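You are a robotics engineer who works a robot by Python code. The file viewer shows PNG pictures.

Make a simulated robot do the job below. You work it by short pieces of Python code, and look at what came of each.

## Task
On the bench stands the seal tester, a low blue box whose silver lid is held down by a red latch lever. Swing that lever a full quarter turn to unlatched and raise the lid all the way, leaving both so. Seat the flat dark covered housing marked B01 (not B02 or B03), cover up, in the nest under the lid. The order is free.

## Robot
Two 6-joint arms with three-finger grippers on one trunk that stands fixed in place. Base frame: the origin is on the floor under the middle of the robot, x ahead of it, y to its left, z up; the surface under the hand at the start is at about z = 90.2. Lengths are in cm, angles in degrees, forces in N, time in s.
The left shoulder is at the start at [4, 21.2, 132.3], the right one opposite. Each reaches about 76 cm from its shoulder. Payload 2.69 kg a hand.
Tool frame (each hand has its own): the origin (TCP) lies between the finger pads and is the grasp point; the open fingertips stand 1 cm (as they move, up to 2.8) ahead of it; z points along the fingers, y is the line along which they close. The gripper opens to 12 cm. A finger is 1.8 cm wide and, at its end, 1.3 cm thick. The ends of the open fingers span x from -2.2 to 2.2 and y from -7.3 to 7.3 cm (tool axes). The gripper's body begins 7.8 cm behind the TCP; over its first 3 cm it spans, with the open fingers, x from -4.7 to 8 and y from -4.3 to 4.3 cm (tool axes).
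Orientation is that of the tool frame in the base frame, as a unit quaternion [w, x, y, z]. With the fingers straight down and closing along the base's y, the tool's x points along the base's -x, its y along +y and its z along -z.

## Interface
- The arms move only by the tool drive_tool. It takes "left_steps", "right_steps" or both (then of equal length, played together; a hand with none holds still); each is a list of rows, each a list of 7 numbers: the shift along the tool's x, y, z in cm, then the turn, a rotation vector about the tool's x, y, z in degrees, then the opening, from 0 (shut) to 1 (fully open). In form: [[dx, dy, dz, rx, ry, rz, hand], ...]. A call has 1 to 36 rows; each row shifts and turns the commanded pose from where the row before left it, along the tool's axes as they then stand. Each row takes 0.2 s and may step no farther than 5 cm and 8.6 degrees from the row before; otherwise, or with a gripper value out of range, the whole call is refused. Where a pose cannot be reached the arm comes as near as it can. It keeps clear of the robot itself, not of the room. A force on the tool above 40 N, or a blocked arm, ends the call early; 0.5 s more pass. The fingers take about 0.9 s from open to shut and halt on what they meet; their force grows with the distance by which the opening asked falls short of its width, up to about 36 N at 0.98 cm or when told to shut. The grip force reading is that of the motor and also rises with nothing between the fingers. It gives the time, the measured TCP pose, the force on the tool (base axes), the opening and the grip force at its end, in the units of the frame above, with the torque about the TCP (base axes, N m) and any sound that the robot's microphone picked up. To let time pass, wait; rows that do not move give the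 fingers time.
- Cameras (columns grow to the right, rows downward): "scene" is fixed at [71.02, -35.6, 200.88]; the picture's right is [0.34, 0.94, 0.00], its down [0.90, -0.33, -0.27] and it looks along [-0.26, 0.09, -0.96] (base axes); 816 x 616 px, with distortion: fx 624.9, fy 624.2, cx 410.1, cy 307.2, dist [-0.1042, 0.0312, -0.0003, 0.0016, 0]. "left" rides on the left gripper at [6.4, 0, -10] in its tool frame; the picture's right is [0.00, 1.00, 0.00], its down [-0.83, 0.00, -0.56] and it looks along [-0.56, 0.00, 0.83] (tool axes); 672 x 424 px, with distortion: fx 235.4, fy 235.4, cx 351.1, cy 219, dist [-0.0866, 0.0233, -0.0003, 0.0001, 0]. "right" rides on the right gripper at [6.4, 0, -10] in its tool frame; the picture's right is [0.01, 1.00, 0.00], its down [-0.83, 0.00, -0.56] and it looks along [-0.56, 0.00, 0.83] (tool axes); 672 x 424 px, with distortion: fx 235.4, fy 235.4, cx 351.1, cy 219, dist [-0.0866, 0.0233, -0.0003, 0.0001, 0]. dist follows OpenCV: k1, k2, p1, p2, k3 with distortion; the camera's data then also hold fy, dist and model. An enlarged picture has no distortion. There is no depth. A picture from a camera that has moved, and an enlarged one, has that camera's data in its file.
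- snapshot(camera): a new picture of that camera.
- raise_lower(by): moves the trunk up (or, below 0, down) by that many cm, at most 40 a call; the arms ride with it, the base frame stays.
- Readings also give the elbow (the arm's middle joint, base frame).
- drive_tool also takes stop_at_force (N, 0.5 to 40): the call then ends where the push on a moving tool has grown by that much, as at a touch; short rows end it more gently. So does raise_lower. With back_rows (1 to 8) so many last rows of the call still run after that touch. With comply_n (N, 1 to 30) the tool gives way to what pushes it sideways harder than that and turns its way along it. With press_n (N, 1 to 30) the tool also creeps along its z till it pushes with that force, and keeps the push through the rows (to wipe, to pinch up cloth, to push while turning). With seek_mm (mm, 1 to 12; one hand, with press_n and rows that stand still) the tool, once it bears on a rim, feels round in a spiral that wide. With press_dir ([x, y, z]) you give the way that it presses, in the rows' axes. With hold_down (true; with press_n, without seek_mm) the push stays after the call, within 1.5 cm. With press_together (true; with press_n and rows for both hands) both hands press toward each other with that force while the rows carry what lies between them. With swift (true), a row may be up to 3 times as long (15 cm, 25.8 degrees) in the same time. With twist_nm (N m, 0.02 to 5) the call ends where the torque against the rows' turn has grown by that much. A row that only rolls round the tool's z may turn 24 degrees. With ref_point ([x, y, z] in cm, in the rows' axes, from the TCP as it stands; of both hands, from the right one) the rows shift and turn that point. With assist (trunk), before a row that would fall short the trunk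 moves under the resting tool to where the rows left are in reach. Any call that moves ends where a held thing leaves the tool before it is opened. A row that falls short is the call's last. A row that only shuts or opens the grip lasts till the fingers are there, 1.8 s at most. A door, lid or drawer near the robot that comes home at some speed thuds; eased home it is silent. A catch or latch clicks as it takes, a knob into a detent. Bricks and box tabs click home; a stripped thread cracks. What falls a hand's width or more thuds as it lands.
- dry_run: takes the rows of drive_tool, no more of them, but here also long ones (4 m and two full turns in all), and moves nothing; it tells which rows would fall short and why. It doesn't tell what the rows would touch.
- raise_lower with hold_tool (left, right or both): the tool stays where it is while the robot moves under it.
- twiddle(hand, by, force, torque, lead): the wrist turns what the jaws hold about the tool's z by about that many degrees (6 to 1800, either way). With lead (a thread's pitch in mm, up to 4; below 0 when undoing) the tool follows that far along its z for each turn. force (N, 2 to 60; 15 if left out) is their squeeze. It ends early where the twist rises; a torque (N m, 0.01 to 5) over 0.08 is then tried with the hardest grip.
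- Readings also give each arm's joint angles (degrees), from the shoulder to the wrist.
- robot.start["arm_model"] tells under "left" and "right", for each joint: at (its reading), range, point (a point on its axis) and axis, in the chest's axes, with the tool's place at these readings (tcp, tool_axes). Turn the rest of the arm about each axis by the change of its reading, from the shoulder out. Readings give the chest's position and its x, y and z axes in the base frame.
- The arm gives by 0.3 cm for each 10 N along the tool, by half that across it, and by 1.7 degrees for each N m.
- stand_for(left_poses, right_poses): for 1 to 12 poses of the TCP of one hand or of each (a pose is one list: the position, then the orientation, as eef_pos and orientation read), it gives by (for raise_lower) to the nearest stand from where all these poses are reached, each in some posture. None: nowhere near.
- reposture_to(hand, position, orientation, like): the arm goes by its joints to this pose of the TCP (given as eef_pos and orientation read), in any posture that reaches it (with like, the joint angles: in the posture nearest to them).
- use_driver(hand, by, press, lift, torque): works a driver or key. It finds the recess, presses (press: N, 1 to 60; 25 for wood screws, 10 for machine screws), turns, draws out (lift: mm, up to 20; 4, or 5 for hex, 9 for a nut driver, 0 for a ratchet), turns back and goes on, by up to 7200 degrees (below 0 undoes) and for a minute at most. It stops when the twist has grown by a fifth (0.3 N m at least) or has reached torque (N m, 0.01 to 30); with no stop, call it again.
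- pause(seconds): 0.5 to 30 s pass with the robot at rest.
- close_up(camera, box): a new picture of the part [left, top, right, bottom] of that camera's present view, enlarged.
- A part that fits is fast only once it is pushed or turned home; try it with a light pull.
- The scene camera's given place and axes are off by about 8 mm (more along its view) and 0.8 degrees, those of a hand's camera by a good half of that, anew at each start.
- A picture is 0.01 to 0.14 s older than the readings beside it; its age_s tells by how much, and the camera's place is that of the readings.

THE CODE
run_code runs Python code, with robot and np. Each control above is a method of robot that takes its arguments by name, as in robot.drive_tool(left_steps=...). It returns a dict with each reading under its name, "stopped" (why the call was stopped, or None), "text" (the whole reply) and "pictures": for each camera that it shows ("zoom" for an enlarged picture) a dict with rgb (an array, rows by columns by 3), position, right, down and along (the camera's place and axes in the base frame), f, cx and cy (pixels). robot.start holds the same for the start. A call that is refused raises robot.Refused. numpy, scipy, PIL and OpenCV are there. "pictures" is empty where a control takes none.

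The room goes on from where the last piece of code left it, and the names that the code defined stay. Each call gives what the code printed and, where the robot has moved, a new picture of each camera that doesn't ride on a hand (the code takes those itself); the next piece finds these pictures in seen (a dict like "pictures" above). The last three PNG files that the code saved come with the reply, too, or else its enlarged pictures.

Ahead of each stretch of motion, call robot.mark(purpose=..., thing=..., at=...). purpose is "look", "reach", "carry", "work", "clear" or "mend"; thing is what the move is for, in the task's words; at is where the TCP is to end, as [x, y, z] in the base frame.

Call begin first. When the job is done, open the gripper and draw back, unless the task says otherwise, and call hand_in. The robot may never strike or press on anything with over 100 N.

Request:
begin()

```text
The code runs in /workdir/runs/start0.
clock: 0.0
left_eef_pos: [55.2, 21.21, 104.94]
left_orientation: [0.0, 0.0, 1.0, 0.001]
left_ft_force: [-1.4, -0.5, 0.4]
left_moment: [-0.03, -0.02, 0.03]
left_opening: 11.98
left_gripper_force: 0.2
left_joint angles: [64.3, 0.0, 0.0, 44.0, 0.0, -108.4, 0.0]
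left_elbow: [31.42, 21.14, 122.33]
right_eef_pos: [29.57, -34.1, 129.82]
right_orientation: [0.0, 0.0, 1.0, 0.0]
right_ft_force: [0.2, 0.7, 0.3]
right_moment: [0.0, 0.01, 0.0]
right_opening: 12.01
right_gripper_force: 0.0
right_joint angles: [1.3, 145.8, 0.0, 111.7, 144.1, -73.4, 12.5]
right_elbow: [6.33, -37.85, 156.83]
trunk travel left (down, up): [-44.9, 4.8]
chest position: [0.05, -0.03, 132.42]
chest axes: [[1.0, 0.0004, -0.0002], [-0.0004, 1.0, 0.0001], [0.0002, -0.0001, 1.0]]
at 0 s; pictures: scene
```

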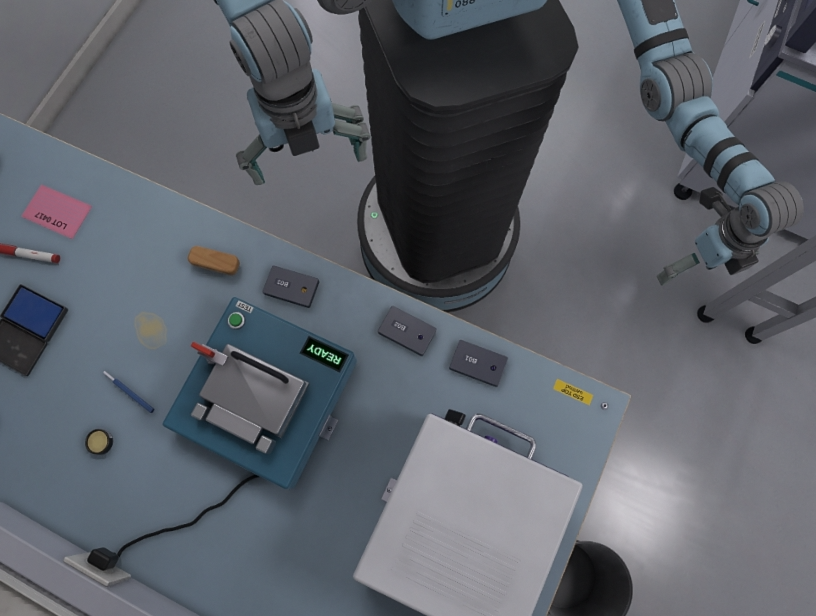

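```python
import numpy as np, cv2
from PIL import Image
print(robot.start.keys())
print(robot.start['arm_model'])
s=robot.snapshot(camera='scene')
P=s['pictures']['scene']
print({k:v for k,v in P.items() if k!='rgb'})
z=robot.close_up(camera='scene',box=[150,280,380,500])
Z1=z['pictures']['zoom']
print({k:v for k,v in Z1.items() if k!='rgb'}, Z1['rgb'].shape)
Image.fromarray(Z1['rgb']).save('z1.png')
z=robot.close_up(camera='scene',box=[360,290,530,410])
Z2=z['pictures']['zoom']
Image.fromarray(Z2['rgb']).save('z2.png')
z=robot.close_up(camera='scene',box=[170,320,320,460])
Z3=z['pictures']['zoom']
Image.fromarray(Z3['rgb']).save('z3.png')
```

```text
dict_keys(['stopped', 'text', 'clock', 'left_eef_pos', 'left_orientation', 'left_ft_force', 'left_moment', 'left_opening', 'left_gripper_force', 'left_joint angles', 'left_elbow', 'right_eef_pos', 'right_orientation', 'right_ft_force', 'right_moment', 'right_opening', 'right_gripper_force', 'right_joint angles', 'right_elbow', 'trunk travel left (down, up)', 'chest position', 'chest axes', 'pictures', 'arm_model'])
{'left': {'at': [64.33, 0.0, 0.0, 44.04, 0.0, -108.38, 0.01], 'range': [[-66.0, 170.0], [-23.0, 147.0], [0.0, 0.0], [2.0, 144.0], [-164.0, 164.0], [-115.0, 115.0], [-172.0, 172.0]], 'point': [[3.98, 14.75, 0.01], [3.98, 21.22, 0.01], [11.9, 21.22, -3.8], [31.6, 21.22, -10.18], [39.73, 21.22, -10.4], [55.14, 21.22, -5.28], [55.14, 21.22, -10.78]], 'axis': [[0.0, -1.0, 0.0001], [0.433, 0.0001, 0.9014], [0.0, 0.0, 0.0], [0.0, -1.0, 0.0001], [-0.9489, -0.0001, -0.3154], [0.0, -1.0, 0.0001], [-0.0002, 0.0001, 1.0]], 'slides': [False, False, False, False, False, False, False], 'tcp': [55.14, 21.22, -27.32], 'tool_axes': [[-1.0, -0.0002, -0.0002], [-0.0002, 1.0, -0.0001], [0.0002, -0.0001, -1.0]]}, 'right': {'at': [1.26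, 145.83, 0.0, 111.71, 144.14, -73.4, 12.5], 'range': [[-66.0, 170.0], [-23.0, 147.0], [0.0, 0.0], [2.0, 144.0], [-164.0, 164.0], [-115.0, 115.0], [-172.0, 172.0]], 'point': [[3.98, -14.73, 0.01], [3.98, -21.2, 0.01], [3.81, -26.13, 7.29], [6.21, -37.65, 24.32], [14.34, -37.51, 24.29], [29.54, -34.14, 19.66], [29.54, -34.14, 14.16]], 'axis': [[0.0, -1.0, 0.0001], [-0.9998, 0.0, -0.0222], [0.0, 0.0, 0.0], [-0.0125, 0.8275, 0.5614], [0.9356, 0.2078, -0.2855], [0.2168, -0.9762, 0.0], [0.0002, 0.0, -1.0]], 'slides': [False, False, False, False, False, False, False], 'tcp': [29.54, -34.14, -2.38], 'tool_axes': [[-1.0, -0.0004, -0.0002], [-0.0004, 1.0, 0.0], [0.0002, 0.0, -1.0]]}}
{'position': array([ 71.02, -35.6 , 200.88]), 'right': array([0.3396, 0.9406, 0.    ]), 'down': array([ 0.9044, -0.3265, -0.2748]), 'along': array([-0.2585,  0.0933, -0.9615]), 'f': 624.9, 'cx': 410.1, 'cy': 307.2, 'fy': 624.2, 'dist': array([-0.1042,  0.0312, -0.0003,  0.0016,  0.    ]), 'model': 'radial', 'age_s': 0.053}
{'position': array([ 71.02, -35.6 , 200.88]), 'right': array([0.3396, 0.9406, 0.    ]), 'down': array([ 0.9044, -0.3265, -0.2748]), 'along': array([-0.2585,  0.0933, -0.9615]), 'f': 1688.4, 'cx': 810.8, 'cy': 74.9, 'age_s': 0.053} (612, 816, 3)
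at 0 s; pictures: z1.png, z2.png, z3.png
```

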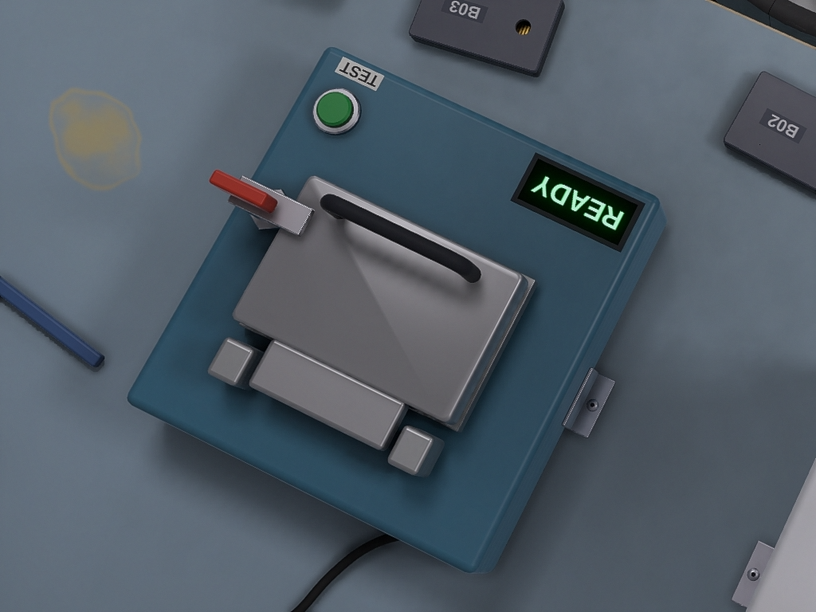

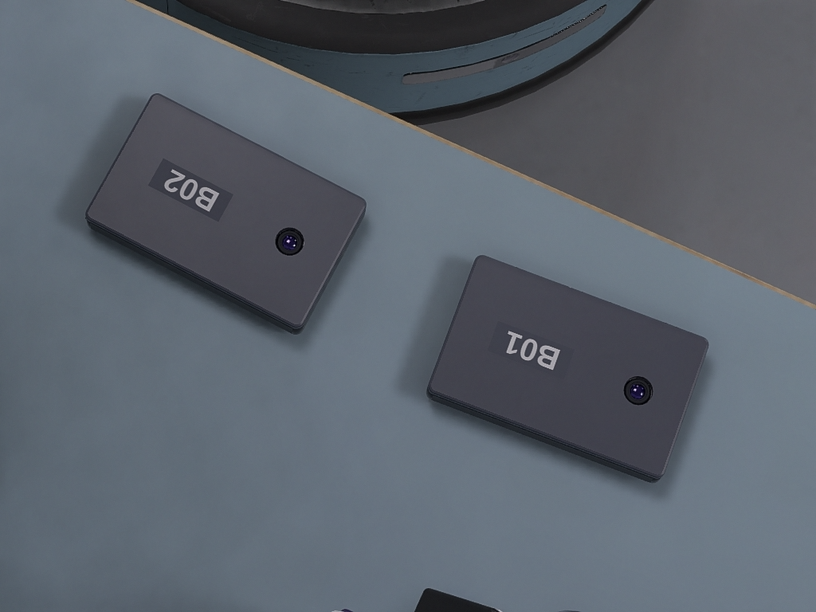

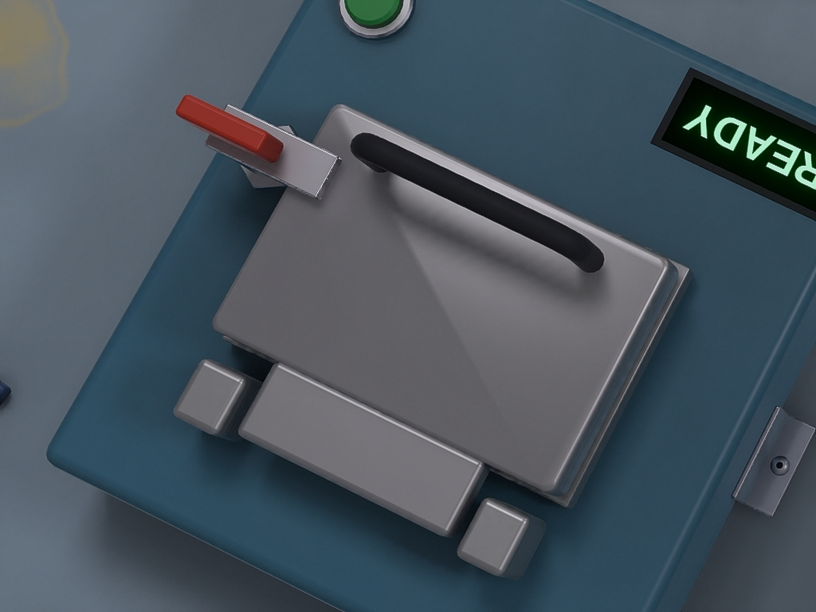

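```python
R0=robot.snapshot(camera='right')['pictures']['right']
L0=robot.snapshot(camera='left')['pictures']['left']
Image.fromarray(R0['rgb']).resize((1344,848),Image.LANCZOS).save('r0.png')
Image.fromarray(L0['rgb']).resize((1344,848),Image.LANCZOS).save('l0.png')
z=robot.close_up(camera='scene',box=[180,325,250,380])
Z4=z['pictures']['zoom']
Image.fromarray(Z4['rgb']).save('z4.png')
def ray(P,u,v):
    if 'dist' in P:
        K=np.array([[P['f'],0,P['cx']],[0,P.get('fy',P['f']),P['cy']],[0,0,1]])
        x,y=cv2.undistortPointsIter(np.array([[[u,v]]],float),K,np.array(P['dist'],float),None,None,(3,100,1e-9))[0,0]
    else:
        x=(u-P['cx'])/P['f'];y=(v-P['cy'])/P['f']
    d=x*np.array(P['right'])+y*np.array(P['down'])+np.array(P['along'])
    return np.array(P['position'],float),d/np.linalg.norm(d)
def atz(P,u,v,z):
    o,d=ray(P,u,v); return o+d*(z-o[2])/d[2]
def proj(P,X):
    X=np.array(X,float)-P['position']
    x=X@P['right'];y=X@P['down'];z=X@P['along']
    x/=z;y/=z
    if 'dist' in P:
        k1,k2,p1,p2,k3=P['dist'];r2=x*x+y*y;k=1+k1*r2+k2*r2*r2
        x,y=x*k+2*p1*x*y+p2*(r2+2*x*x),y*k+p1*(r2+2*y*y)+2*p2*x*y
    return np.array([P['cx']+P['f']*x,P['cy']+P.get('fy',P['f'])*y])
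def tri(*obs):
    A=np.zeros((3,3));b=np.zeros(3);rs=[]
    for P,u,v in obs:
        o,d=ray(P,u,v);M=np.eye(3)-np.outer(d,d);A+=M;b+=M@o;rs.append((o,M))
    X=np.linalg.solve(A,b)
    return X,[round(float(np.linalg.norm(M@(X-o))),2) for o,M in rs]
np.set_printoptions(precision=2,suppress=True)
for n,p in dict(a=(481,254),b=(711,339),c=(662,478),d=(426,391)).items(): print(n,atz(Z2,*p,92))
for n,p in dict(a=(330,46),b=(660,197),c=(472,574),d=(127,400)).items(): print(n,atz(Z1,*p,96))
```

```text
a [ 50.44 -18.6   92.  ]
b [ 56.35 -11.74  92.  ]
c [ 60.54 -15.4   92.  ]
d [ 54.59 -22.38  92.  ]
a [ 30.39 -54.12  96.  ]
b [ 47.14 -37.13  96.  ]
c [ 65.06 -54.91  96.  ]
d [ 48.08 -71.84  96.  ]
at 0 s; pictures: r0.png, l0.png, z4.png
```

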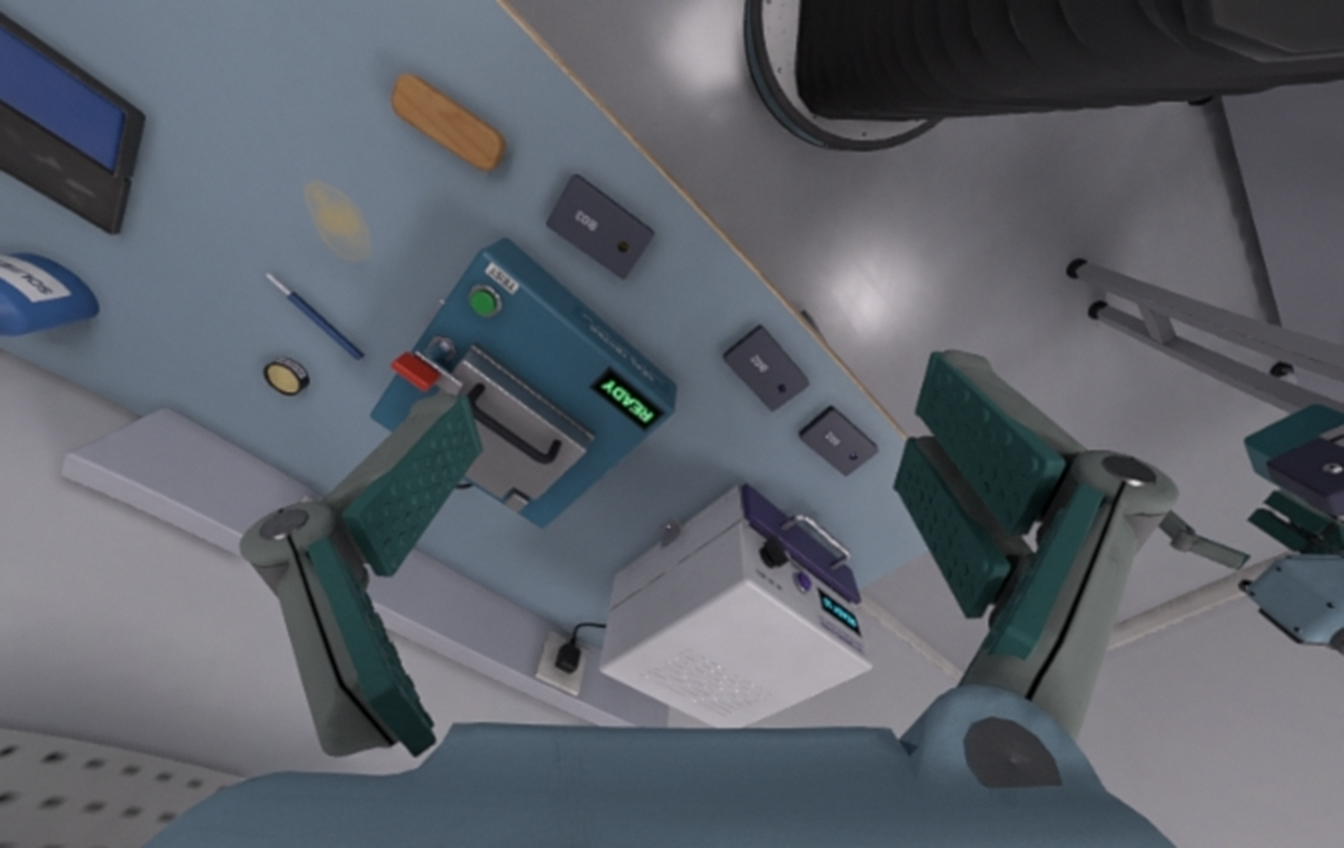

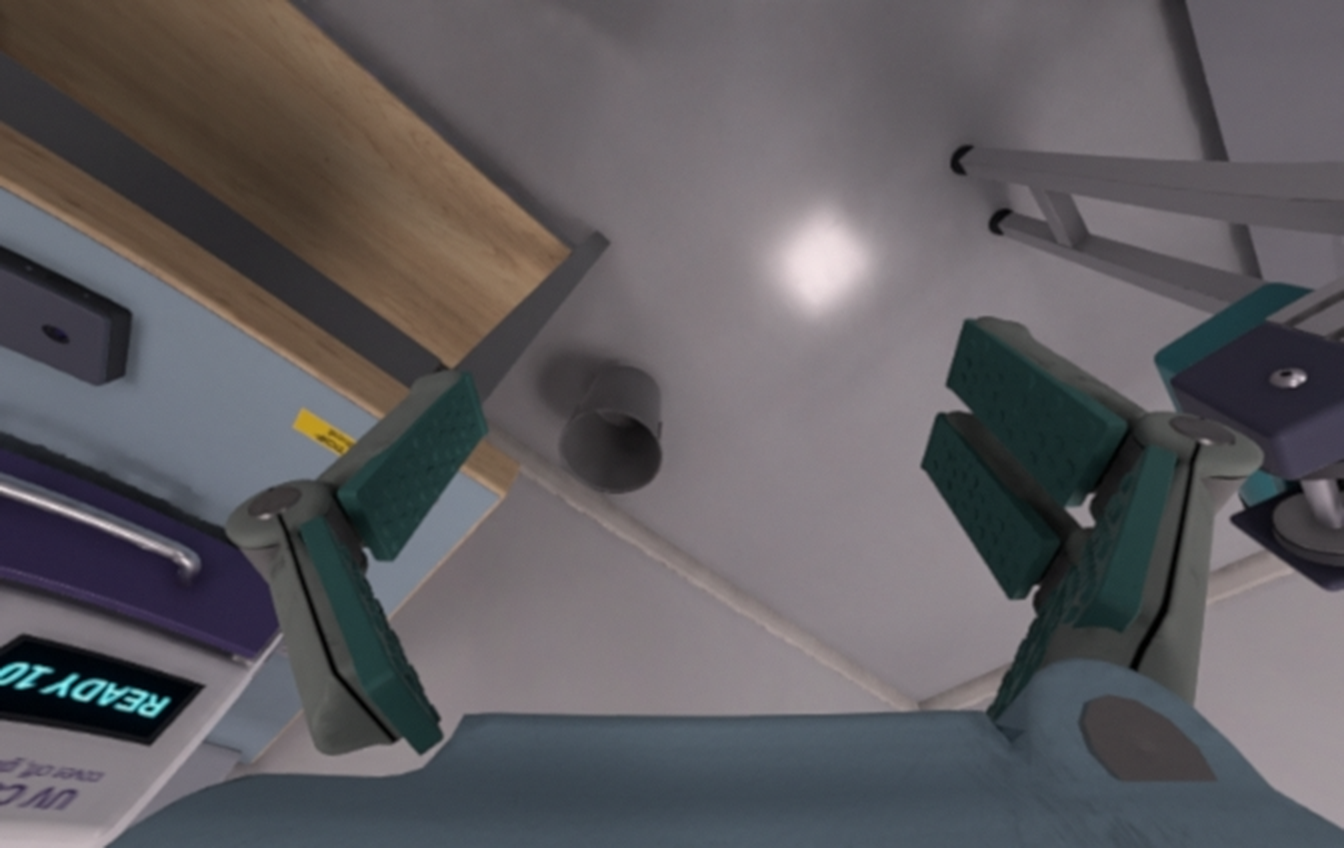

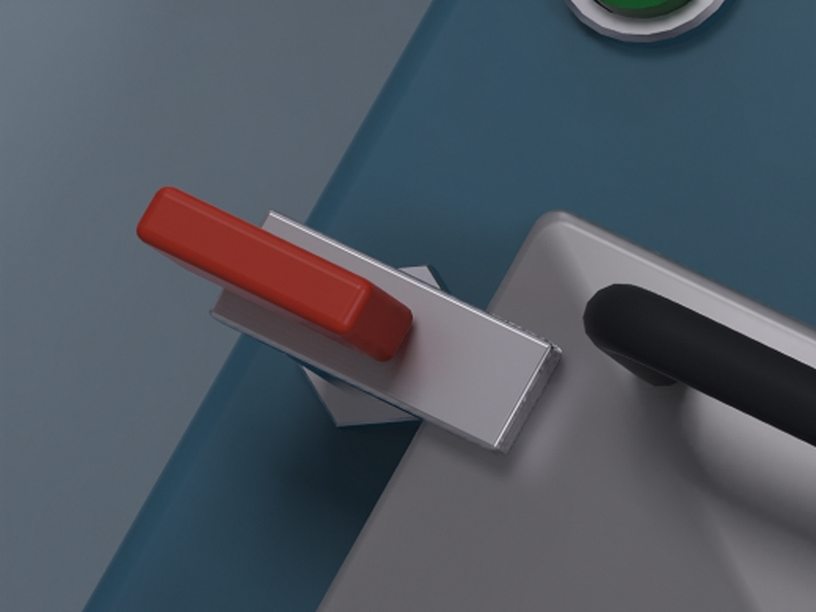

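```python
def cu(cam,box,name):
    Z=robot.close_up(camera=cam,box=box)['pictures']['zoom']
    Image.fromarray(Z['rgb']).save(name); return Z
RZ1=cu('right',[175,110,350,270],'rz1.png')
RZ2=cu('right',[185,155,265,215],'rz2.png')
RZ3=cu('right',[350,150,460,245],'rz3.png')
print(RZ1['rgb'].shape,{k:v for k,v in RZ1.items() if k!='rgb'})
```

```text
(422, 672, 3) {'position': array([ 23.21, -34.24, 139.97]), 'right': array([-0.01,  1.  ,  0.  ]), 'down': array([0.83, 0.  , 0.56]), 'along': array([ 0.56,  0.  , -0.83]), 'f': 587.7, 'cx': 570.5, 'cy': 288.4, 'age_s': 0.025}
at 0 s; pictures: rz1.png, rz2.png, rz3.png
```

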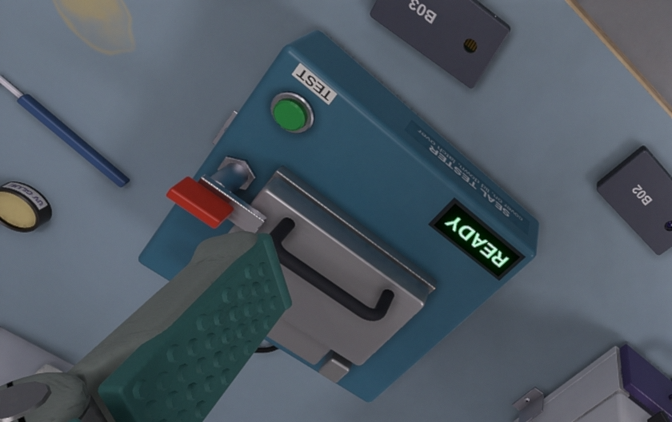

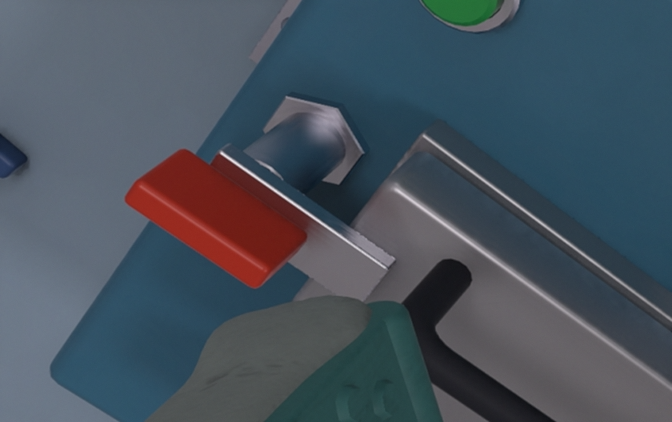

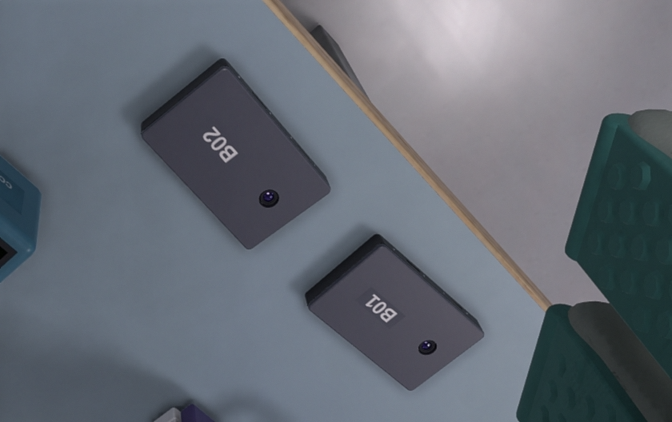

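```python
C={
'B01lens':[(Z2,638,390),(RZ3,427,347)],
'B02lens':[(Z2,289,241),(RZ3,268,198)],
'B03hole':[(Z1,523,27),(RZ1,470,45)],
'green':[(Z1,334,107),(RZ1,289,114)],
'finTopOuter':[(Z4,153,211),(RZ2,131,192)],
'finTopInner':[(Z4,356,305),(RZ2,263,281)],
'barFI':[(Z4,551,345),(RZ2,388,267)],
'barFO':[(Z4,270,211),(RZ2,221,152)],
'd1':[(Z1,537,153),(RZ1,454,198)],
'd2':[(Z1,643,202),(RZ1,525,256)],
'd3':[(Z1,621,251),(RZ1,503,281)],
'd4':[(Z1,511,199),(RZ1,431,224)],
'plateFL':[(Z1,535,281),(RZ1,436,288)],
'pen':[(Z1,101,362),(RZ1,126,182)],
'lidFR':[(Z4,555,222),(RZ2,394,184)],
'handleL':[(Z3,590,247),(RZ1,376,314)],
'boltUV':[(Z1,753,574),(RZ1,529,402)],
'boxBR':[(Z1,129,400),(RZ1,139,260)],
'boxBL':[(Z1,472,572),(RZ1,369,402)],
}
for k,v in C.items(): print(k,*tri(*v))
print(tri((Z2,638,390),(RZ3,427,347),(L0,28,166.5)))
```

```text
B01lens [ 57.33 -15.18  92.89] [0.01, 0.01]
B02lens [ 47.76 -25.25  93.08] [0.03, 0.03]
B03hole [ 32.5  -41.9   93.35] [0.22, 0.22]
green [ 35.79 -54.02  99.39] [0.35, 0.35]
finTopOuter [ 39.31 -60.75 104.66] [0.39, 0.39]
finTopInner [ 41.67 -58.29 104.78] [0.41, 0.41]
barFI [ 42.48 -56.33 102.47] [0.36, 0.36]
barFO [ 39.18 -59.67 102.5 ] [0.41, 0.41]
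d1 [ 42.53 -43.23  98.61] [0.17, 0.17]
d2 [ 47.69 -37.99  98.6 ] [0.19, 0.19]
d3 [ 50.15 -40.08  98.57] [0.33, 0.33]
d4 [ 44.8  -45.46  98.54] [0.33, 0.33]
plateFL [ 50.32 -45.54  99.39] [0.29, 0.29]
pen [ 44.4  -74.05  91.33] [0.45, 0.45]
lidFR [ 40.46 -55.96 101.65] [0.37, 0.37]
handleL [ 49.26 -48.53 104.56] [0.08, 0.08]
boltUV [ 70.75 -38.98  91.95] [0.32, 0.32]
boxBR [ 48.71 -70.78  97.62] [0.43, 0.43]
boxBL [ 65.12 -54.3   97.7 ] [0.27, 0.27]
(array([ 57.39, -14.89,  91.95]), [0.21, 0.5, 0.39])
at 0 s; pictures: none, as the robot has not moved
```

```python
from scipy.spatial.transform import Rotation as Rot, Slerp
from scipy.optimize import least_squares
def q2R(q): return Rot.from_quat([q[1],q[2],q[3],q[0]]).as_matrix()
def R2q(R):
    x,y,z,w=Rot.from_matrix(R).as_quat(); return [w,x,y,z]
def rv(v): return Rot.from_rotvec(np.radians(np.array(v,float))).as_matrix()
Rdown=np.diag([-1.,1,-1])
def Rz(a): return rv([0,0,a])
AM=robot.start['arm_model']['right']
def fk(q,chest=np.array([0.05,-0.03,132.42])):
    R=np.eye(3);t=np.zeros(3);pts=[]
    for i in range(7):
        a=np.array(AM['axis'][i]);p=np.array(AM['point'][i])
        pts.append(R@p+t+chest)
        if i==2: continue
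        Ri=rv(a/np.linalg.norm(a)*(q[i]-AM['at'][i]))
        t=R@(p-Ri@p)+t;R=R@Ri
    return R@np.array(AM['tcp'])+t+chest,R@np.array(AM['tool_axes']).T,pts
idx=[0,1,3,4,5,6]
lo=np.array([AM['range'][i][0] for i in idx]);hi=np.array([AM['range'][i][1] for i in idx])
def ik(p,R,q0,dz=0):
    ch=np.array([0.05,-0.03,132.42+dz])
    def f(x):
        q=np.zeros(7);q[idx]=x;pp,RR,_=fk(q,ch)
        return np.r_[pp-p,20*Rot.from_matrix(RR@R.T).as_rotvec()]
    s=least_squares(f,np.clip(np.array(q0)[idx],lo+.01,hi-.01),bounds=(lo,hi))
    q=np.zeros(7);q[idx]=s.x;return q,np.linalg.norm(s.fun)
def rows_from(poses,p0,R0_):
    rows=[];p,R=np.array(p0,float),R0_
    for (pn,Rn,h) in poses:
        d=R.T@(np.array(pn)-p);r=np.degrees(Rot.from_matrix(R.T@Rn).as_rotvec())
        rows.append([*map(float,d),*map(float,r),float(h)]);p,R=np.array(pn,float),Rn
    return rows
def seg(p0,Ra,h0,p1,Rb,h1,n=None,step=3.0,astep=6.5,ease=True,via=None):
    p0=np.array(p0,float);p1=np.array(p1,float)
    ang=np.degrees(Rot.from_matrix(Ra.T@Rb).magnitude())
    cp=[p0]+([np.array(v,float) for v in via] if via else [])+[p1]
    L=sum(np.linalg.norm(cp[i+1]-cp[i]) for i in range(len(cp)-1))
    if n is None: n=int(max(1,np.ceil(max(L/step,ang/astep)*(1.25 if ease else 1))))
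    sl=Slerp([0,1],Rot.from_matrix([Ra,Rb]));out=[]
    for i in range(1,n+1):
        t=i/n; s=(0.5*t+0.5*(3*t*t-2*t**3)) if ease else t
        s=min(s,1.0);c=cp
        while len(c)>1: c=[c[j]*(1-s)+c[j+1]*s for j in range(len(c)-1)]
        out.append((c[0],sl(s).as_matrix(),h0+(h1-h0)*s))
    return out
st=robot.start
p_now=np.array(st['right_eef_pos']);R_now=q2R(st['right_orientation']);q_now=np.array(st['right_joint angles'])
U=np.array([1,-1,0])/2**.5;V=np.array([1,1,0])/2**.5;Zv=np.array([0,0,1.])
def tilt(a): return rv(-V*a)   # fingers swing toward +U
print(tilt(30)@Rdown[:,2])
for name,p,R,dz in [('pre',[39,-57.5,114],tilt(8)@Rz(45)@Rdown,0),('g',[40.7,-59.3,105.3],Rz(45)@Rdown,0),('gcw',[40.7,-59.3,105.3],Rz(-45)@Rdown,0),('gccw',[40.7,-59.3,105.3],Rz(135)@Rdown,0),
   ('h',[45,-51,105.5],tilt(45)@Rz(45)@Rdown,0),('h2',[52,-59.5,112],tilt(30)@Rz(45)@Rdown,0),('B',[55.5,-17,93],tilt(15)@Rz(-45)@Rdown,0),('B',[55.5,-17,93],tilt(15)@Rz(-45)@Rdown,-8),('N',[48,-54.5,102],tilt(15)@Rz(-45)@Rdown,0)]:
    q,e=ik(np.array(p),R,q_now,dz);print(name,q,round(e,2),fk(q)[2][3])
path=seg(p_now,R_now,1,[39,-57.5,114],tilt(8)@Rz(45)@Rdown,0.4)
q=q_now
for p,R,h in path:
    q,e=ik(p,R,q);print(p,q,round(e,2))
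print(robot.dry_run(right_steps=rows_from(path+seg(*path[-1],[40.7,-59.3,105.3],Rz(45)@Rdown,.4),p_now,R_now))['text'])
print(robot.stand_for(right_poses=[[40.7,-59.3,105.3]+R2q(Rz(45)@Rdown)])['text'])
```

```text
[ 0.35 -0.35 -0.87]
pre [-38.06 123.86   0.    67.35 130.62 -59.21 -63.64] 0.0 [ 16.28 -45.56 143.59]
g [-66.   129.34   0.    47.62 158.51 -56.93 -81.95] 1.5 [ 22.13 -43.89 137.47]
gcw [-66.   129.33   0.    47.61 158.51 -56.93   8.05] 1.5 [ 22.13 -43.89 137.47]
gccw [ -66.    129.33    0.     47.62  158.51  -56.94 -171.95] 1.5 [ 22.13 -43.89 137.47]
h [-54.7  133.61   0.   104.73  31.22 -41.79  50.46] 0.0 [ 22.13 -42.44 141.86]
h2 [-62.76 139.03   0.    51.04 144.75 -33.77 -62.27] 0.0 [ 24.97 -40.44 140.11]
B [-66.   147.     0.   102.72 111.71  18.52  77.76] 20.39 [ 27.61 -37.18 139.91]
B [-56.37 147.     0.   106.73 107.34  13.18  83.6 ] 18.77 [ 26.03 -37.18 143.75]
N [-66.   137.71   0.    64.55 146.91 -29.49  29.68] 1.85 [ 24.97 -40.94 138.73]
[ 30.01 -35.2  129.08] [  0.26 143.29   0.   111.47 140.97 -73.13  11.22] 0.0
[ 30.6  -36.65 128.1 ] [ -0.95 140.19   0.   110.36 137.23 -73.4    8.8 ] 0.0
[ 31.3  -38.38 126.93] [ -2.45 136.69   0.   108.74 133.04 -73.75   5.45] 0.0
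[ 32.09 -40.34 125.6 ] [ -4.26 133.09   0.   106.55 128.77 -74.03   1.07] 0.0
[ 32.94 -42.46 124.17] [ -6.41 129.68   0.   103.73 124.78 -74.02  -4.38] 0.0
[ 33.83 -44.68 122.67] [ -9.02 126.74   0.   100.28 121.46 -73.48 -10.84] 0.0
[ 34.74 -46.92 121.15] [-12.16 124.51   0.    96.23 119.16 -72.22 -18.13] 0.0
[ 35.63 -49.14 119.65] [-15.91 123.07   0.    91.64 118.16 -70.23 -26.03] 0.0
[ 36.48 -51.26 118.22] [-20.22 122.41   0.    86.65 118.63 -67.7  -34.29] 0.0
[ 37.27 -53.22 116.89] [-24.92 122.36   0.    81.44 120.52 -64.99 -42.59] 0.0
[ 37.97 -54.95 115.72] [-29.74 122.73   0.    76.24 123.54 -62.48 -50.59] 0.0
[ 38.56 -56.4  114.74] [-34.27 123.3    0.    71.4  127.15 -60.51 -57.81] 0.0
[ 39.  -57.5 114. ] [-38.06 123.86   0.    67.35 130.62 -59.21 -63.64] 0.0
right hand would fall short: row 17 (row 17: joint 1 at its end (1 is at the shoulder); short by 2.0 cm and 2.0 degrees; another posture of the arm reaches the last pose; with assist the robot looks for a place from which the rows are in reach)
by: None
at 0 s; pictures: scene
```

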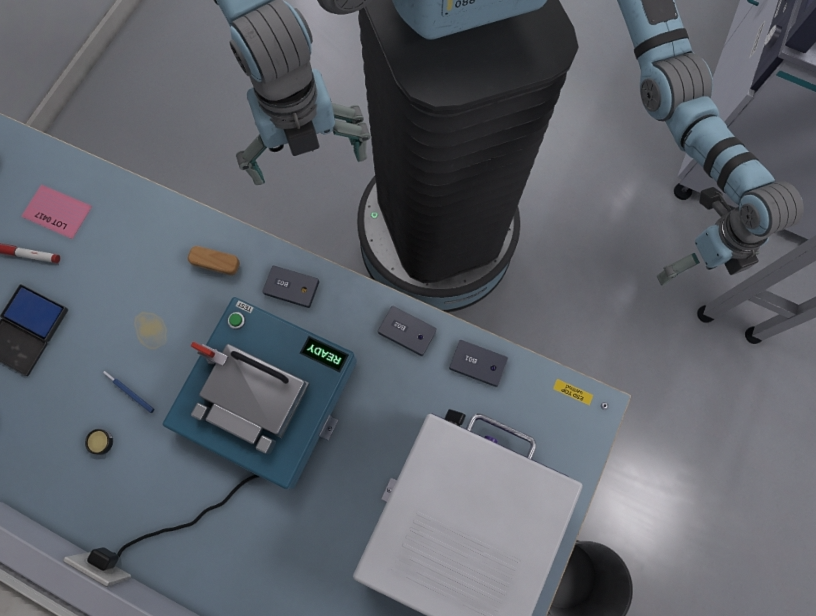

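```python
rng=np.random.default_rng(0)
def allik(p,R,dz=0,n=40):
    S=[]
    for i in range(n):
        q0=np.zeros(7);q0[idx]=rng.uniform(lo,hi)
        q,e=ik(np.array(p,float),R,q0,dz)
        if e<0.05 and not any(np.abs(q-s).max()<2 for s in S): S.append(q)
    return sorted(S,key=lambda s:s[1])
for name,p,R in [('pre',[39,-57.5,114],tilt(8)@Rz(45)@Rdown),('g',[40.7,-59.3,105.3],tilt(2)@Rz(45)@Rdown),
   ('h',[45,-51,105.5],tilt(30)@Rz(45)@Rdown),('h2',[52,-59.5,112],tilt(30)@Rz(45)@Rdown),('B',[55.5,-17,93],tilt(15)@Rz(-45)@Rdown),('N',[48,-54.5,102],tilt(15)@Rz(-45)@Rdown)]:
    for dz in (0,-10):
        print(name,dz)
        for q in allik(p,R,dz,20): print('   ',q,fk(q,np.array([0,0,132.4+dz]))[2][3])
```

```text
pre 0
    [-38.06 123.86   0.    67.35 130.62 -59.21 -63.64] [ 16.23 -45.53 143.57]
    [-38.06 123.86   0.    67.31 -49.37  59.24 116.33] [ 16.23 -45.53 143.57]
pre -10
    [-30.02 129.38   0.    58.6  134.5  -74.46 -68.39] [ 15.68 -43.85 137.14]
    [-30.02 129.38   0.    58.55 -45.49  74.49 111.58] [ 15.68 -43.84 137.14]
g 0
    [  58.48   48.25    0.     35.87   23.31 -100.59  -83.32] [ 22.06 -43.07 124.58]
g -10
    [  74.09   48.31    0.     36.07   12.89 -112.79  -86.71] [ 23.48 -43.09 119.74]
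    [-58.68 131.67   0.    36.08 -23.73  75.09  96.79] [ 22.07 -43.09 130.18]
    [-58.68 131.67   0.    36.12 156.27 -75.05 -83.19] [ 22.07 -43.08 130.18]
h 0
    [ 24.9   46.14   0.    93.85  25.55 -96.02 -48.4 ] [ 15.04 -42.34 115.17]
    [  24.89   46.18    0.     93.88 -154.42   96.04  131.62] [ 15.03 -42.35 115.18]
    [-51.53 133.8    0.    93.87  72.81 -27.01   9.79] [ 21.59 -42.35 142.87]
    [ -51.53  133.83    0.     93.86 -107.15   27.01 -170.23] [ 21.59 -42.34 142.88]
h -10
    [  39.95   48.15    0.     96.17   27.5  -112.09  -52.59] [ 18.66 -43.04 109.21]
    [  39.94   48.19    0.     96.2  -152.46  112.1   127.43] [ 18.65 -43.05 109.22]
    [-32.54 131.79   0.    96.2   91.19 -39.67 -12.9 ] [ 16.82 -43.04 137.39]
    [-32.54 131.82   0.    96.17 -88.76  39.67 167.06] [ 16.83 -43.03 137.4 ]
h2 0
    [ 58.9   40.94   0.    50.99  13.   -86.12 -73.7 ] [ 24.36 -40.41 123.36]
    [-62.76 139.03   0.    51.04 144.75 -33.77 -62.27] [ 24.92 -40.41 140.09]
h2 -10
    [ 76.11  39.51   0.    46.01   4.48 -95.32 -79.74] [ 26.59 -39.85 119.68]
    [-51.82 140.46   0.    46.02 -35.8   48.28 113.67] [ 23.46 -39.85 134.21]
    [-51.82 140.46   0.    46.06 144.18 -48.25 -66.3 ] [ 23.46 -39.85 134.21]
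B 0
    [ 49.13  -9.83   0.    43.8  -18.26 -84.13  52.35] [ 27.63 -16.21 115.61]
    [  49.12   -9.83    0.     43.88  161.73   84.18 -127.67] [ 27.63 -16.21 115.61]
B -10
    [  52.83  -10.96    0.     60.37  -19.12 -103.67   47.05] [ 28.58 -15.64 107.24]
    [  52.82  -10.95    0.     60.44  160.88  103.72 -132.97] [ 28.58 -15.64 107.23]
N 0
    [ 48.18  39.17   0.    51.73  20.56 -91.34  20.28] [ 22.76 -39.72 119.33]
    [  48.17   39.19    0.     51.77 -159.42   91.37 -159.71] [ 22.75 -39.73 119.33]
N -10
    [  59.13   40.8     0.     56.71   17.44 -106.15   18.31] [ 24.44 -40.36 113.41]
    [  59.12   40.83    0.     56.76 -162.53  106.19 -161.68] [ 24.43 -40.37 113.41]
    [ -56.69  139.16    0.     56.71  -31.18   48.11 -154.85] [ 24.03 -40.36 132.28]
    [-56.69 139.17   0.    56.75 148.81 -48.08  25.17] [ 24.03 -40.35 132.28]
at 0 s; pictures: none, as the robot has not moved
```

```python
qN=np.array([58,48,0,40,22,-100,97.])
for p,t in [([40.7,-59.3,111.5],3),([40.7,-59.3,111.5],6),([40.7,-59.3,111.5],10),([40.7,-59.3,111.5],15),([40.7,-59.3,111.5],20),([40,-58.5,112],20),([40.7,-59.3,105.3],0),([40.7,-59.3,105.3],3),([40.7,-59.3,105.3],6)]:
    q,e=ik(np.array(p),tilt(t)@Rz(-135)@Rdown,qN);print(p,t,q,round(e,2))
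p1=np.array([40.7,-59.3,111.5])
for yaw in(-135,45):
  q1,e=ik(p1,tilt(6)@Rz(yaw)@Rdown,qN if yaw<0 else qN-np.array([0,0,0,0,0,0,180]))
  for s in np.linspace(0,1,11):
    p,R,pts=fk(q_now*(1-s)+q1*s)
    d=p1-p_now;tt=np.clip((p-p_now)@d/(d@d),0,1)
    print(round(s,1),p,R[:,2],'elbow',pts[3],'wrist',pts[5],'dev',round(np.linalg.norm(p-p_now-tt*d),1))
def uv(p): p=np.array(p);return np.array([p@U,p@V,p[2]])
def xy(u,v,z): return u*U+v*V+z*Zv
for k,v in C.items(): print(k,uv(tri(*v)[0]))
for n,pp in dict(hR=(208,396),hL=(493,536),lidBR=(215,328),lidBL=(555,490),lidFL=(668,260),lidFR=(338,106),tabFR=(278,363),tabBR=(240,432),tabBL=(447,535),tabFL=(484,463)).items(): print(n,uv(atz(Z3,*pp,101.65)))
```

```text
[40.7, -59.3, 111.5] 3 [  64.15   49.5     0.     41.69   20.68 -109.82   96.85] 0.0
[40.7, -59.3, 111.5] 6 [  58.07   51.26    0.     50.23   26.11 -110.28  100.75] 0.0
[40.7, -59.3, 111.5] 10 [  51.15   53.69    0.     59.31   32.1  -109.12  105.79] 0.0
[40.7, -59.3, 111.5] 15 [  43.26   56.97    0.     68.62   38.2  -105.79  111.95] 0.0
[40.7, -59.3, 111.5] 20 [  35.59   60.61    0.     76.51   43.   -100.84  118.1 ] 0.0
[40, -58.5, 112] 20 [  32.82   62.83    0.     80.71   46.33 -101.52  121.58] 0.0
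[40.7, -59.3, 105.3] 0 [ 65.35  47.02   0.    25.74  17.94 -97.99  93.28] 0.0
[40.7, -59.3, 105.3] 3 [  55.89   48.83    0.     39.57   25.35 -101.11   98.17] 0.0
[40.7, -59.3, 105.3] 6 [  49.43   50.51    0.     48.49   30.35 -101.3   102.31] 0.0
0.0 [ 29.6  -34.19 130.05] [ 0. -0. -1.] elbow [  6.24 -37.69 156.73] wrist [ 29.58 -34.18 152.09] dev 0.3
0.1 [ 31.64 -39.85 132.3 ] [ 0.16 -0.04 -0.99] elbow [  4.2  -41.45 153.82] wrist [ 28.11 -38.88 154.03] dev 5.5
0.2 [ 32.89 -45.81 133.82] [ 0.29 -0.09 -0.95] elbow [  2.87 -44.66 150.21] wrist [ 26.46 -43.73 154.8 ] dev 10.1
0.3 [ 33.46 -51.72 134.22] [ 0.38 -0.15 -0.91] elbow [  2.41 -47.23 146.13] wrist [ 24.99 -48.49 154.31] dev 13.9
0.4 [ 33.6  -57.15 133.22] [ 0.43 -0.19 -0.88] elbow [  2.87 -49.1  141.83] wrist [ 24.03 -52.88 152.61] dev 16.4
0.5 [ 33.67 -61.61 130.78] [ 0.44 -0.23 -0.87] elbow [  4.28 -50.21 137.59] wrist [ 23.91 -56.63 149.9 ] dev 17.3
0.6 [ 34.04 -64.65 127.13] [ 0.42 -0.24 -0.88] elbow [  6.56 -50.53 133.66] wrist [ 24.84 -59.46 146.47] dev 16.5
0.7 [ 34.95 -65.95 122.74] [ 0.36 -0.22 -0.91] elbow [  9.58 -50.06 130.28] wrist [ 26.93 -61.14 142.7 ] dev 13.9
0.8 [ 36.46 -65.38 118.26] [ 0.29 -0.18 -0.94] elbow [ 13.16 -48.8  127.64] wrist [ 30.14 -61.48 139.01] dev 10.0
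0.9 [ 38.46 -63.06 114.33] [ 0.19 -0.12 -0.97] elbow [ 17.07 -46.8  125.89] wrist [ 34.29 -60.34 135.8 ] dev 5.2
1.0 [ 40.7 -59.3 111.5] [ 0.07 -0.07 -0.99] elbow [ 21.06 -44.09 125.09] wrist [ 39.07 -57.67 133.42] dev 0.0
0.0 [ 29.6  -34.19 130.05] [ 0. -0. -1.] elbow [  6.24 -37.69 156.73] wrist [ 29.58 -34.18 152.09] dev 0.3
0.1 [ 31.64 -39.85 132.3 ] [ 0.16 -0.04 -0.99] elbow [  4.2  -41.45 153.82] wrist [ 28.11 -38.88 154.03] dev 5.5
0.2 [ 32.89 -45.81 133.82] [ 0.29 -0.09 -0.95] elbow [  2.87 -44.66 150.21] wrist [ 26.46 -43.73 154.8 ] dev 10.1
0.3 [ 33.46 -51.73 134.22] [ 0.38 -0.15 -0.91] elbow [  2.41 -47.24 146.13] wrist [ 24.99 -48.49 154.31] dev 13.9
0.4 [ 33.6  -57.15 133.22] [ 0.43 -0.19 -0.88] elbow [  2.87 -49.1  141.83] wrist [ 24.03 -52.88 152.61] dev 16.4
0.5 [ 33.67 -61.61 130.78] [ 0.44 -0.23 -0.87] elbow [  4.28 -50.21 137.59] wrist [ 23.91 -56.63 149.9 ] dev 17.3
0.6 [ 34.04 -64.65 127.13] [ 0.42 -0.24 -0.88] elbow [  6.56 -50.53 133.66] wrist [ 24.84 -59.46 146.47] dev 16.5
0.7 [ 34.95 -65.95 122.74] [ 0.36 -0.22 -0.91] elbow [  9.58 -50.06 130.27] wrist [ 26.93 -61.14 142.7 ] dev 13.9
0.8 [ 36.46 -65.38 118.26] [ 0.29 -0.18 -0.94] elbow [ 13.16 -48.8  127.64] wrist [ 30.14 -61.48 139.01] dev 10.0
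0.9 [ 38.46 -63.06 114.33] [ 0.19 -0.12 -0.97] elbow [ 17.08 -46.79 125.88] wrist [ 34.29 -60.34 135.8 ] dev 5.2
1.0 [ 40.7 -59.3 111.5] [ 0.07 -0.07 -0.99] elbow [ 21.06 -44.09 125.09] wrist [ 39.07 -57.67 133.42] dev 0.0
B01lens [51.27 29.8  92.89]
B02lens [51.63 15.92 93.08]
B03hole [52.61 -6.64 93.35]
green [ 63.5  -12.89  99.39]
finTopOuter [ 70.75 -15.16 104.66]
finTopInner [ 70.68 -11.75 104.78]
barFI [ 69.87  -9.8  102.47]
barFO [ 69.9  -14.49 102.5 ]
d1 [60.64 -0.5  98.61]
d2 [60.59  6.86 98.6 ]
d3 [63.8   7.12 98.57]
d4 [63.82 -0.47 98.54]
plateFL [67.78  3.38 99.39]
pen [ 83.76 -20.97  91.33]
lidFR [ 68.18 -10.96 101.65]
handleL [ 69.14   0.52 104.56]
boltUV [77.59 22.47 91.95]
boxBR [ 84.49 -15.6   97.62]
boxBL [84.44  7.65 97.7 ]
hR [ 79.82 -10.31 101.65]
hL [ 79.79   1.69 101.65]
lidBR [ 77.54 -11.35 101.65]
lidBL [ 77.37   2.95 101.65]
lidFL [ 68.11   2.73 101.65]
lidFR [ 68.23 -11.42 101.65]
tabFR [ 77.67  -8.58 101.65]
tabBR [ 80.46  -8.57 101.65]
tabBL [ 80.47   0.15 101.65]
tabFL [ 77.62   0.12 101.65]
at 0 s; pictures: none, as the robot has not moved
```

```python
def show(r):
    global p_now,R_now,q_now,last
    last=r
    p_now=np.array(r['right_eef_pos']);R_now=q2R(r['right_orientation']);q_now=np.array(r['right_joint angles'])
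    print('stopped:',r['stopped'],'| t',r['clock'],'| uvz',uv(p_now),'| z-axis',uv(R_now[:,2]),'y-axis',uv(R_now[:,1]),'| F',uv(r['right_ft_force']),'M',uv(r['right_moment']),'| open',r['right_opening'],r['right_gripper_force'],'| q',q_now,'chest',r['chest position'][2])
    ex=[l for l in r['text'].split('\n') if not l.startswith(('left_','right_','chest','trunk','clock'))]
    print(ex)
p1=xy(70.7,-13.2,111.5);R1=tilt(4)@Rz(-135)@Rdown
q1,e=ik(p1,R1,qN);print(q1,e)
robot.mark(purpose='reach',thing='red latch lever',at=list(map(float,p1)))
r=robot.reposture_to(hand='right',position=list(map(float,p1)),orientation=list(map(float,R2q(R1))),like=list(map(float,q1)))
show(r)
def snap(name,cam='right'):
    P=robot.snapshot(camera=cam)['pictures'][cam]
    Image.fromarray(P['rgb']).resize((P['rgb'].shape[1]*2,P['rgb'].shape[0]*2),Image.LANCZOS).save(name);return P
A0=snap('a0.png')
```

```text
[  61.91   50.16    0.     44.85   22.71 -110.16   98.16] 4.504205079387579e-14
stopped: None | t 2.8 | uvz [ 70.72 -13.27 111.58] | z-axis [ 0.07  0.   -1.  ] y-axis [ 1.   -0.    0.07] | F [-0.35 -0.07 -0.6 ] M [-0.02  0.02 -0.04] | open 12.01 0.0 | q [  62.5   50.1    0.    44.4   22.3 -110.2   98. ] chest 132.44
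[]
at 3 s; pictures: scene, a0.png
```

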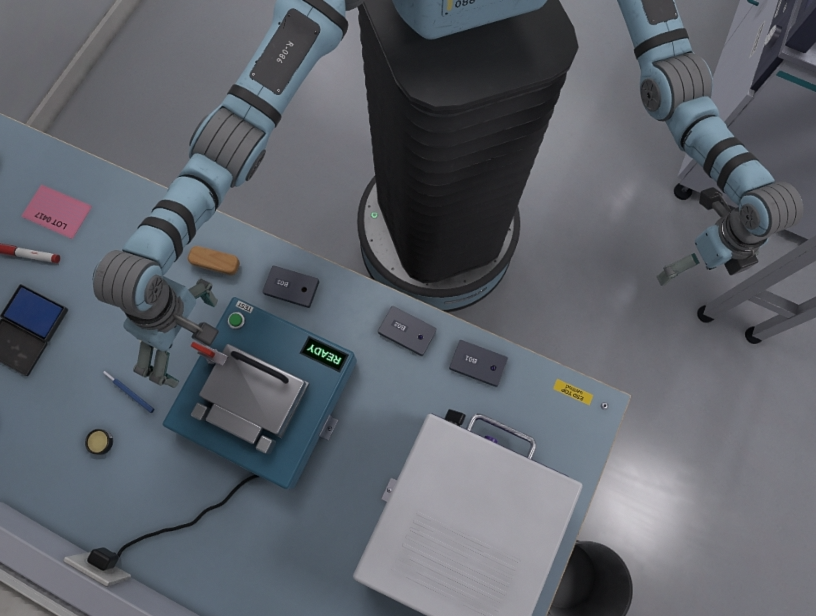

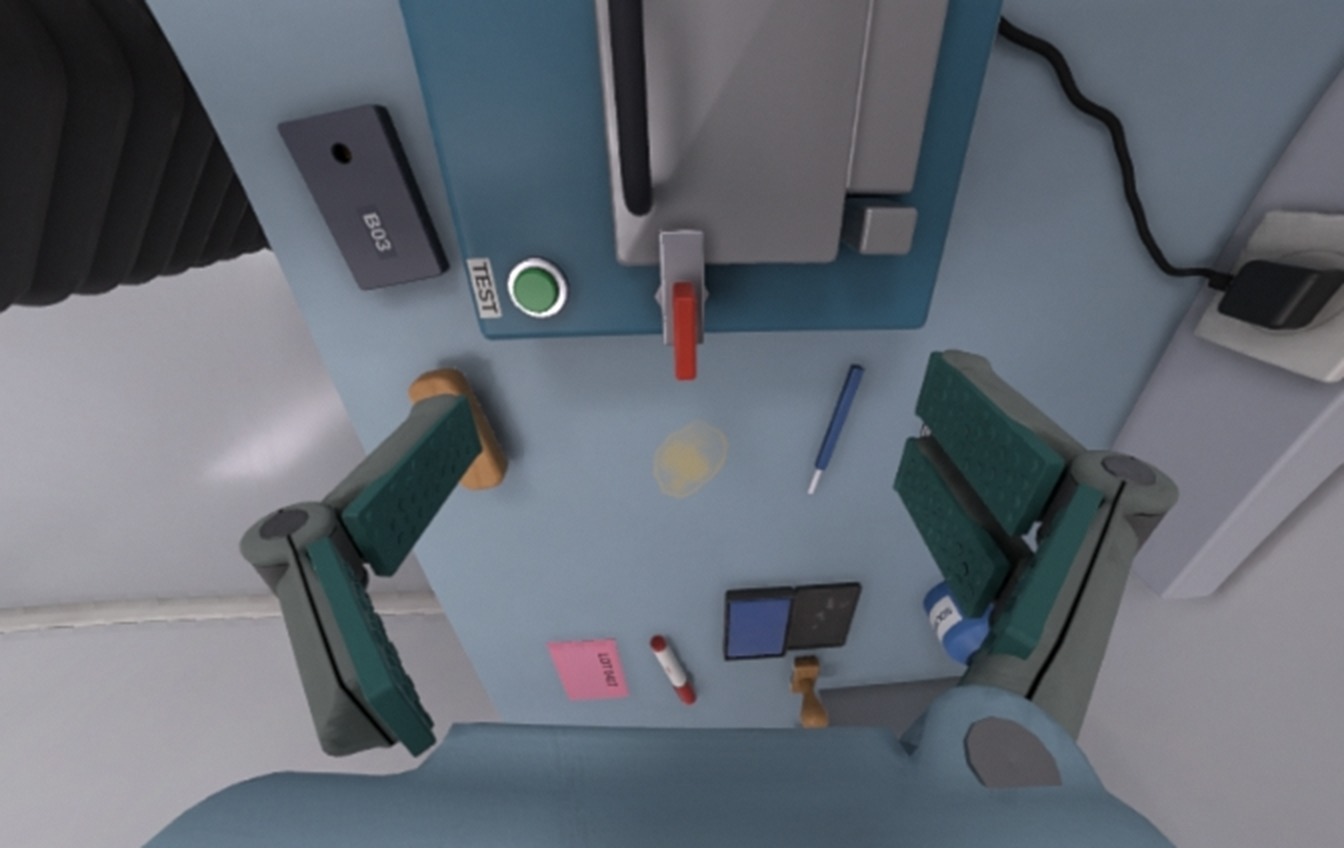

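```python
AZ1=cu('right',[285,90,395,200],'az1.png')
AZ2=cu('right',[220,0,500,200],'az2.png')
AZ3=cu('right',[125,35,295,175],'az3.png')
poseA=(p_now.copy(),R_now.copy())
poseR=(np.array(st['right_eef_pos']),q2R(st['right_orientation']))
print(A0['position'],p_now+R_now@np.array([6.4,0,-10]),R0['position'],poseR[0]+poseR[1]@np.array([6.4,0,-10]))
```

```text
[ 44.69 -54.38 121.62] [ 44.65 -54.44 121.59] [ 23.21 -34.24 139.97] [ 23.17 -34.1  139.82]
at 3 s; pictures: az1.png, az2.png, az3.png
```

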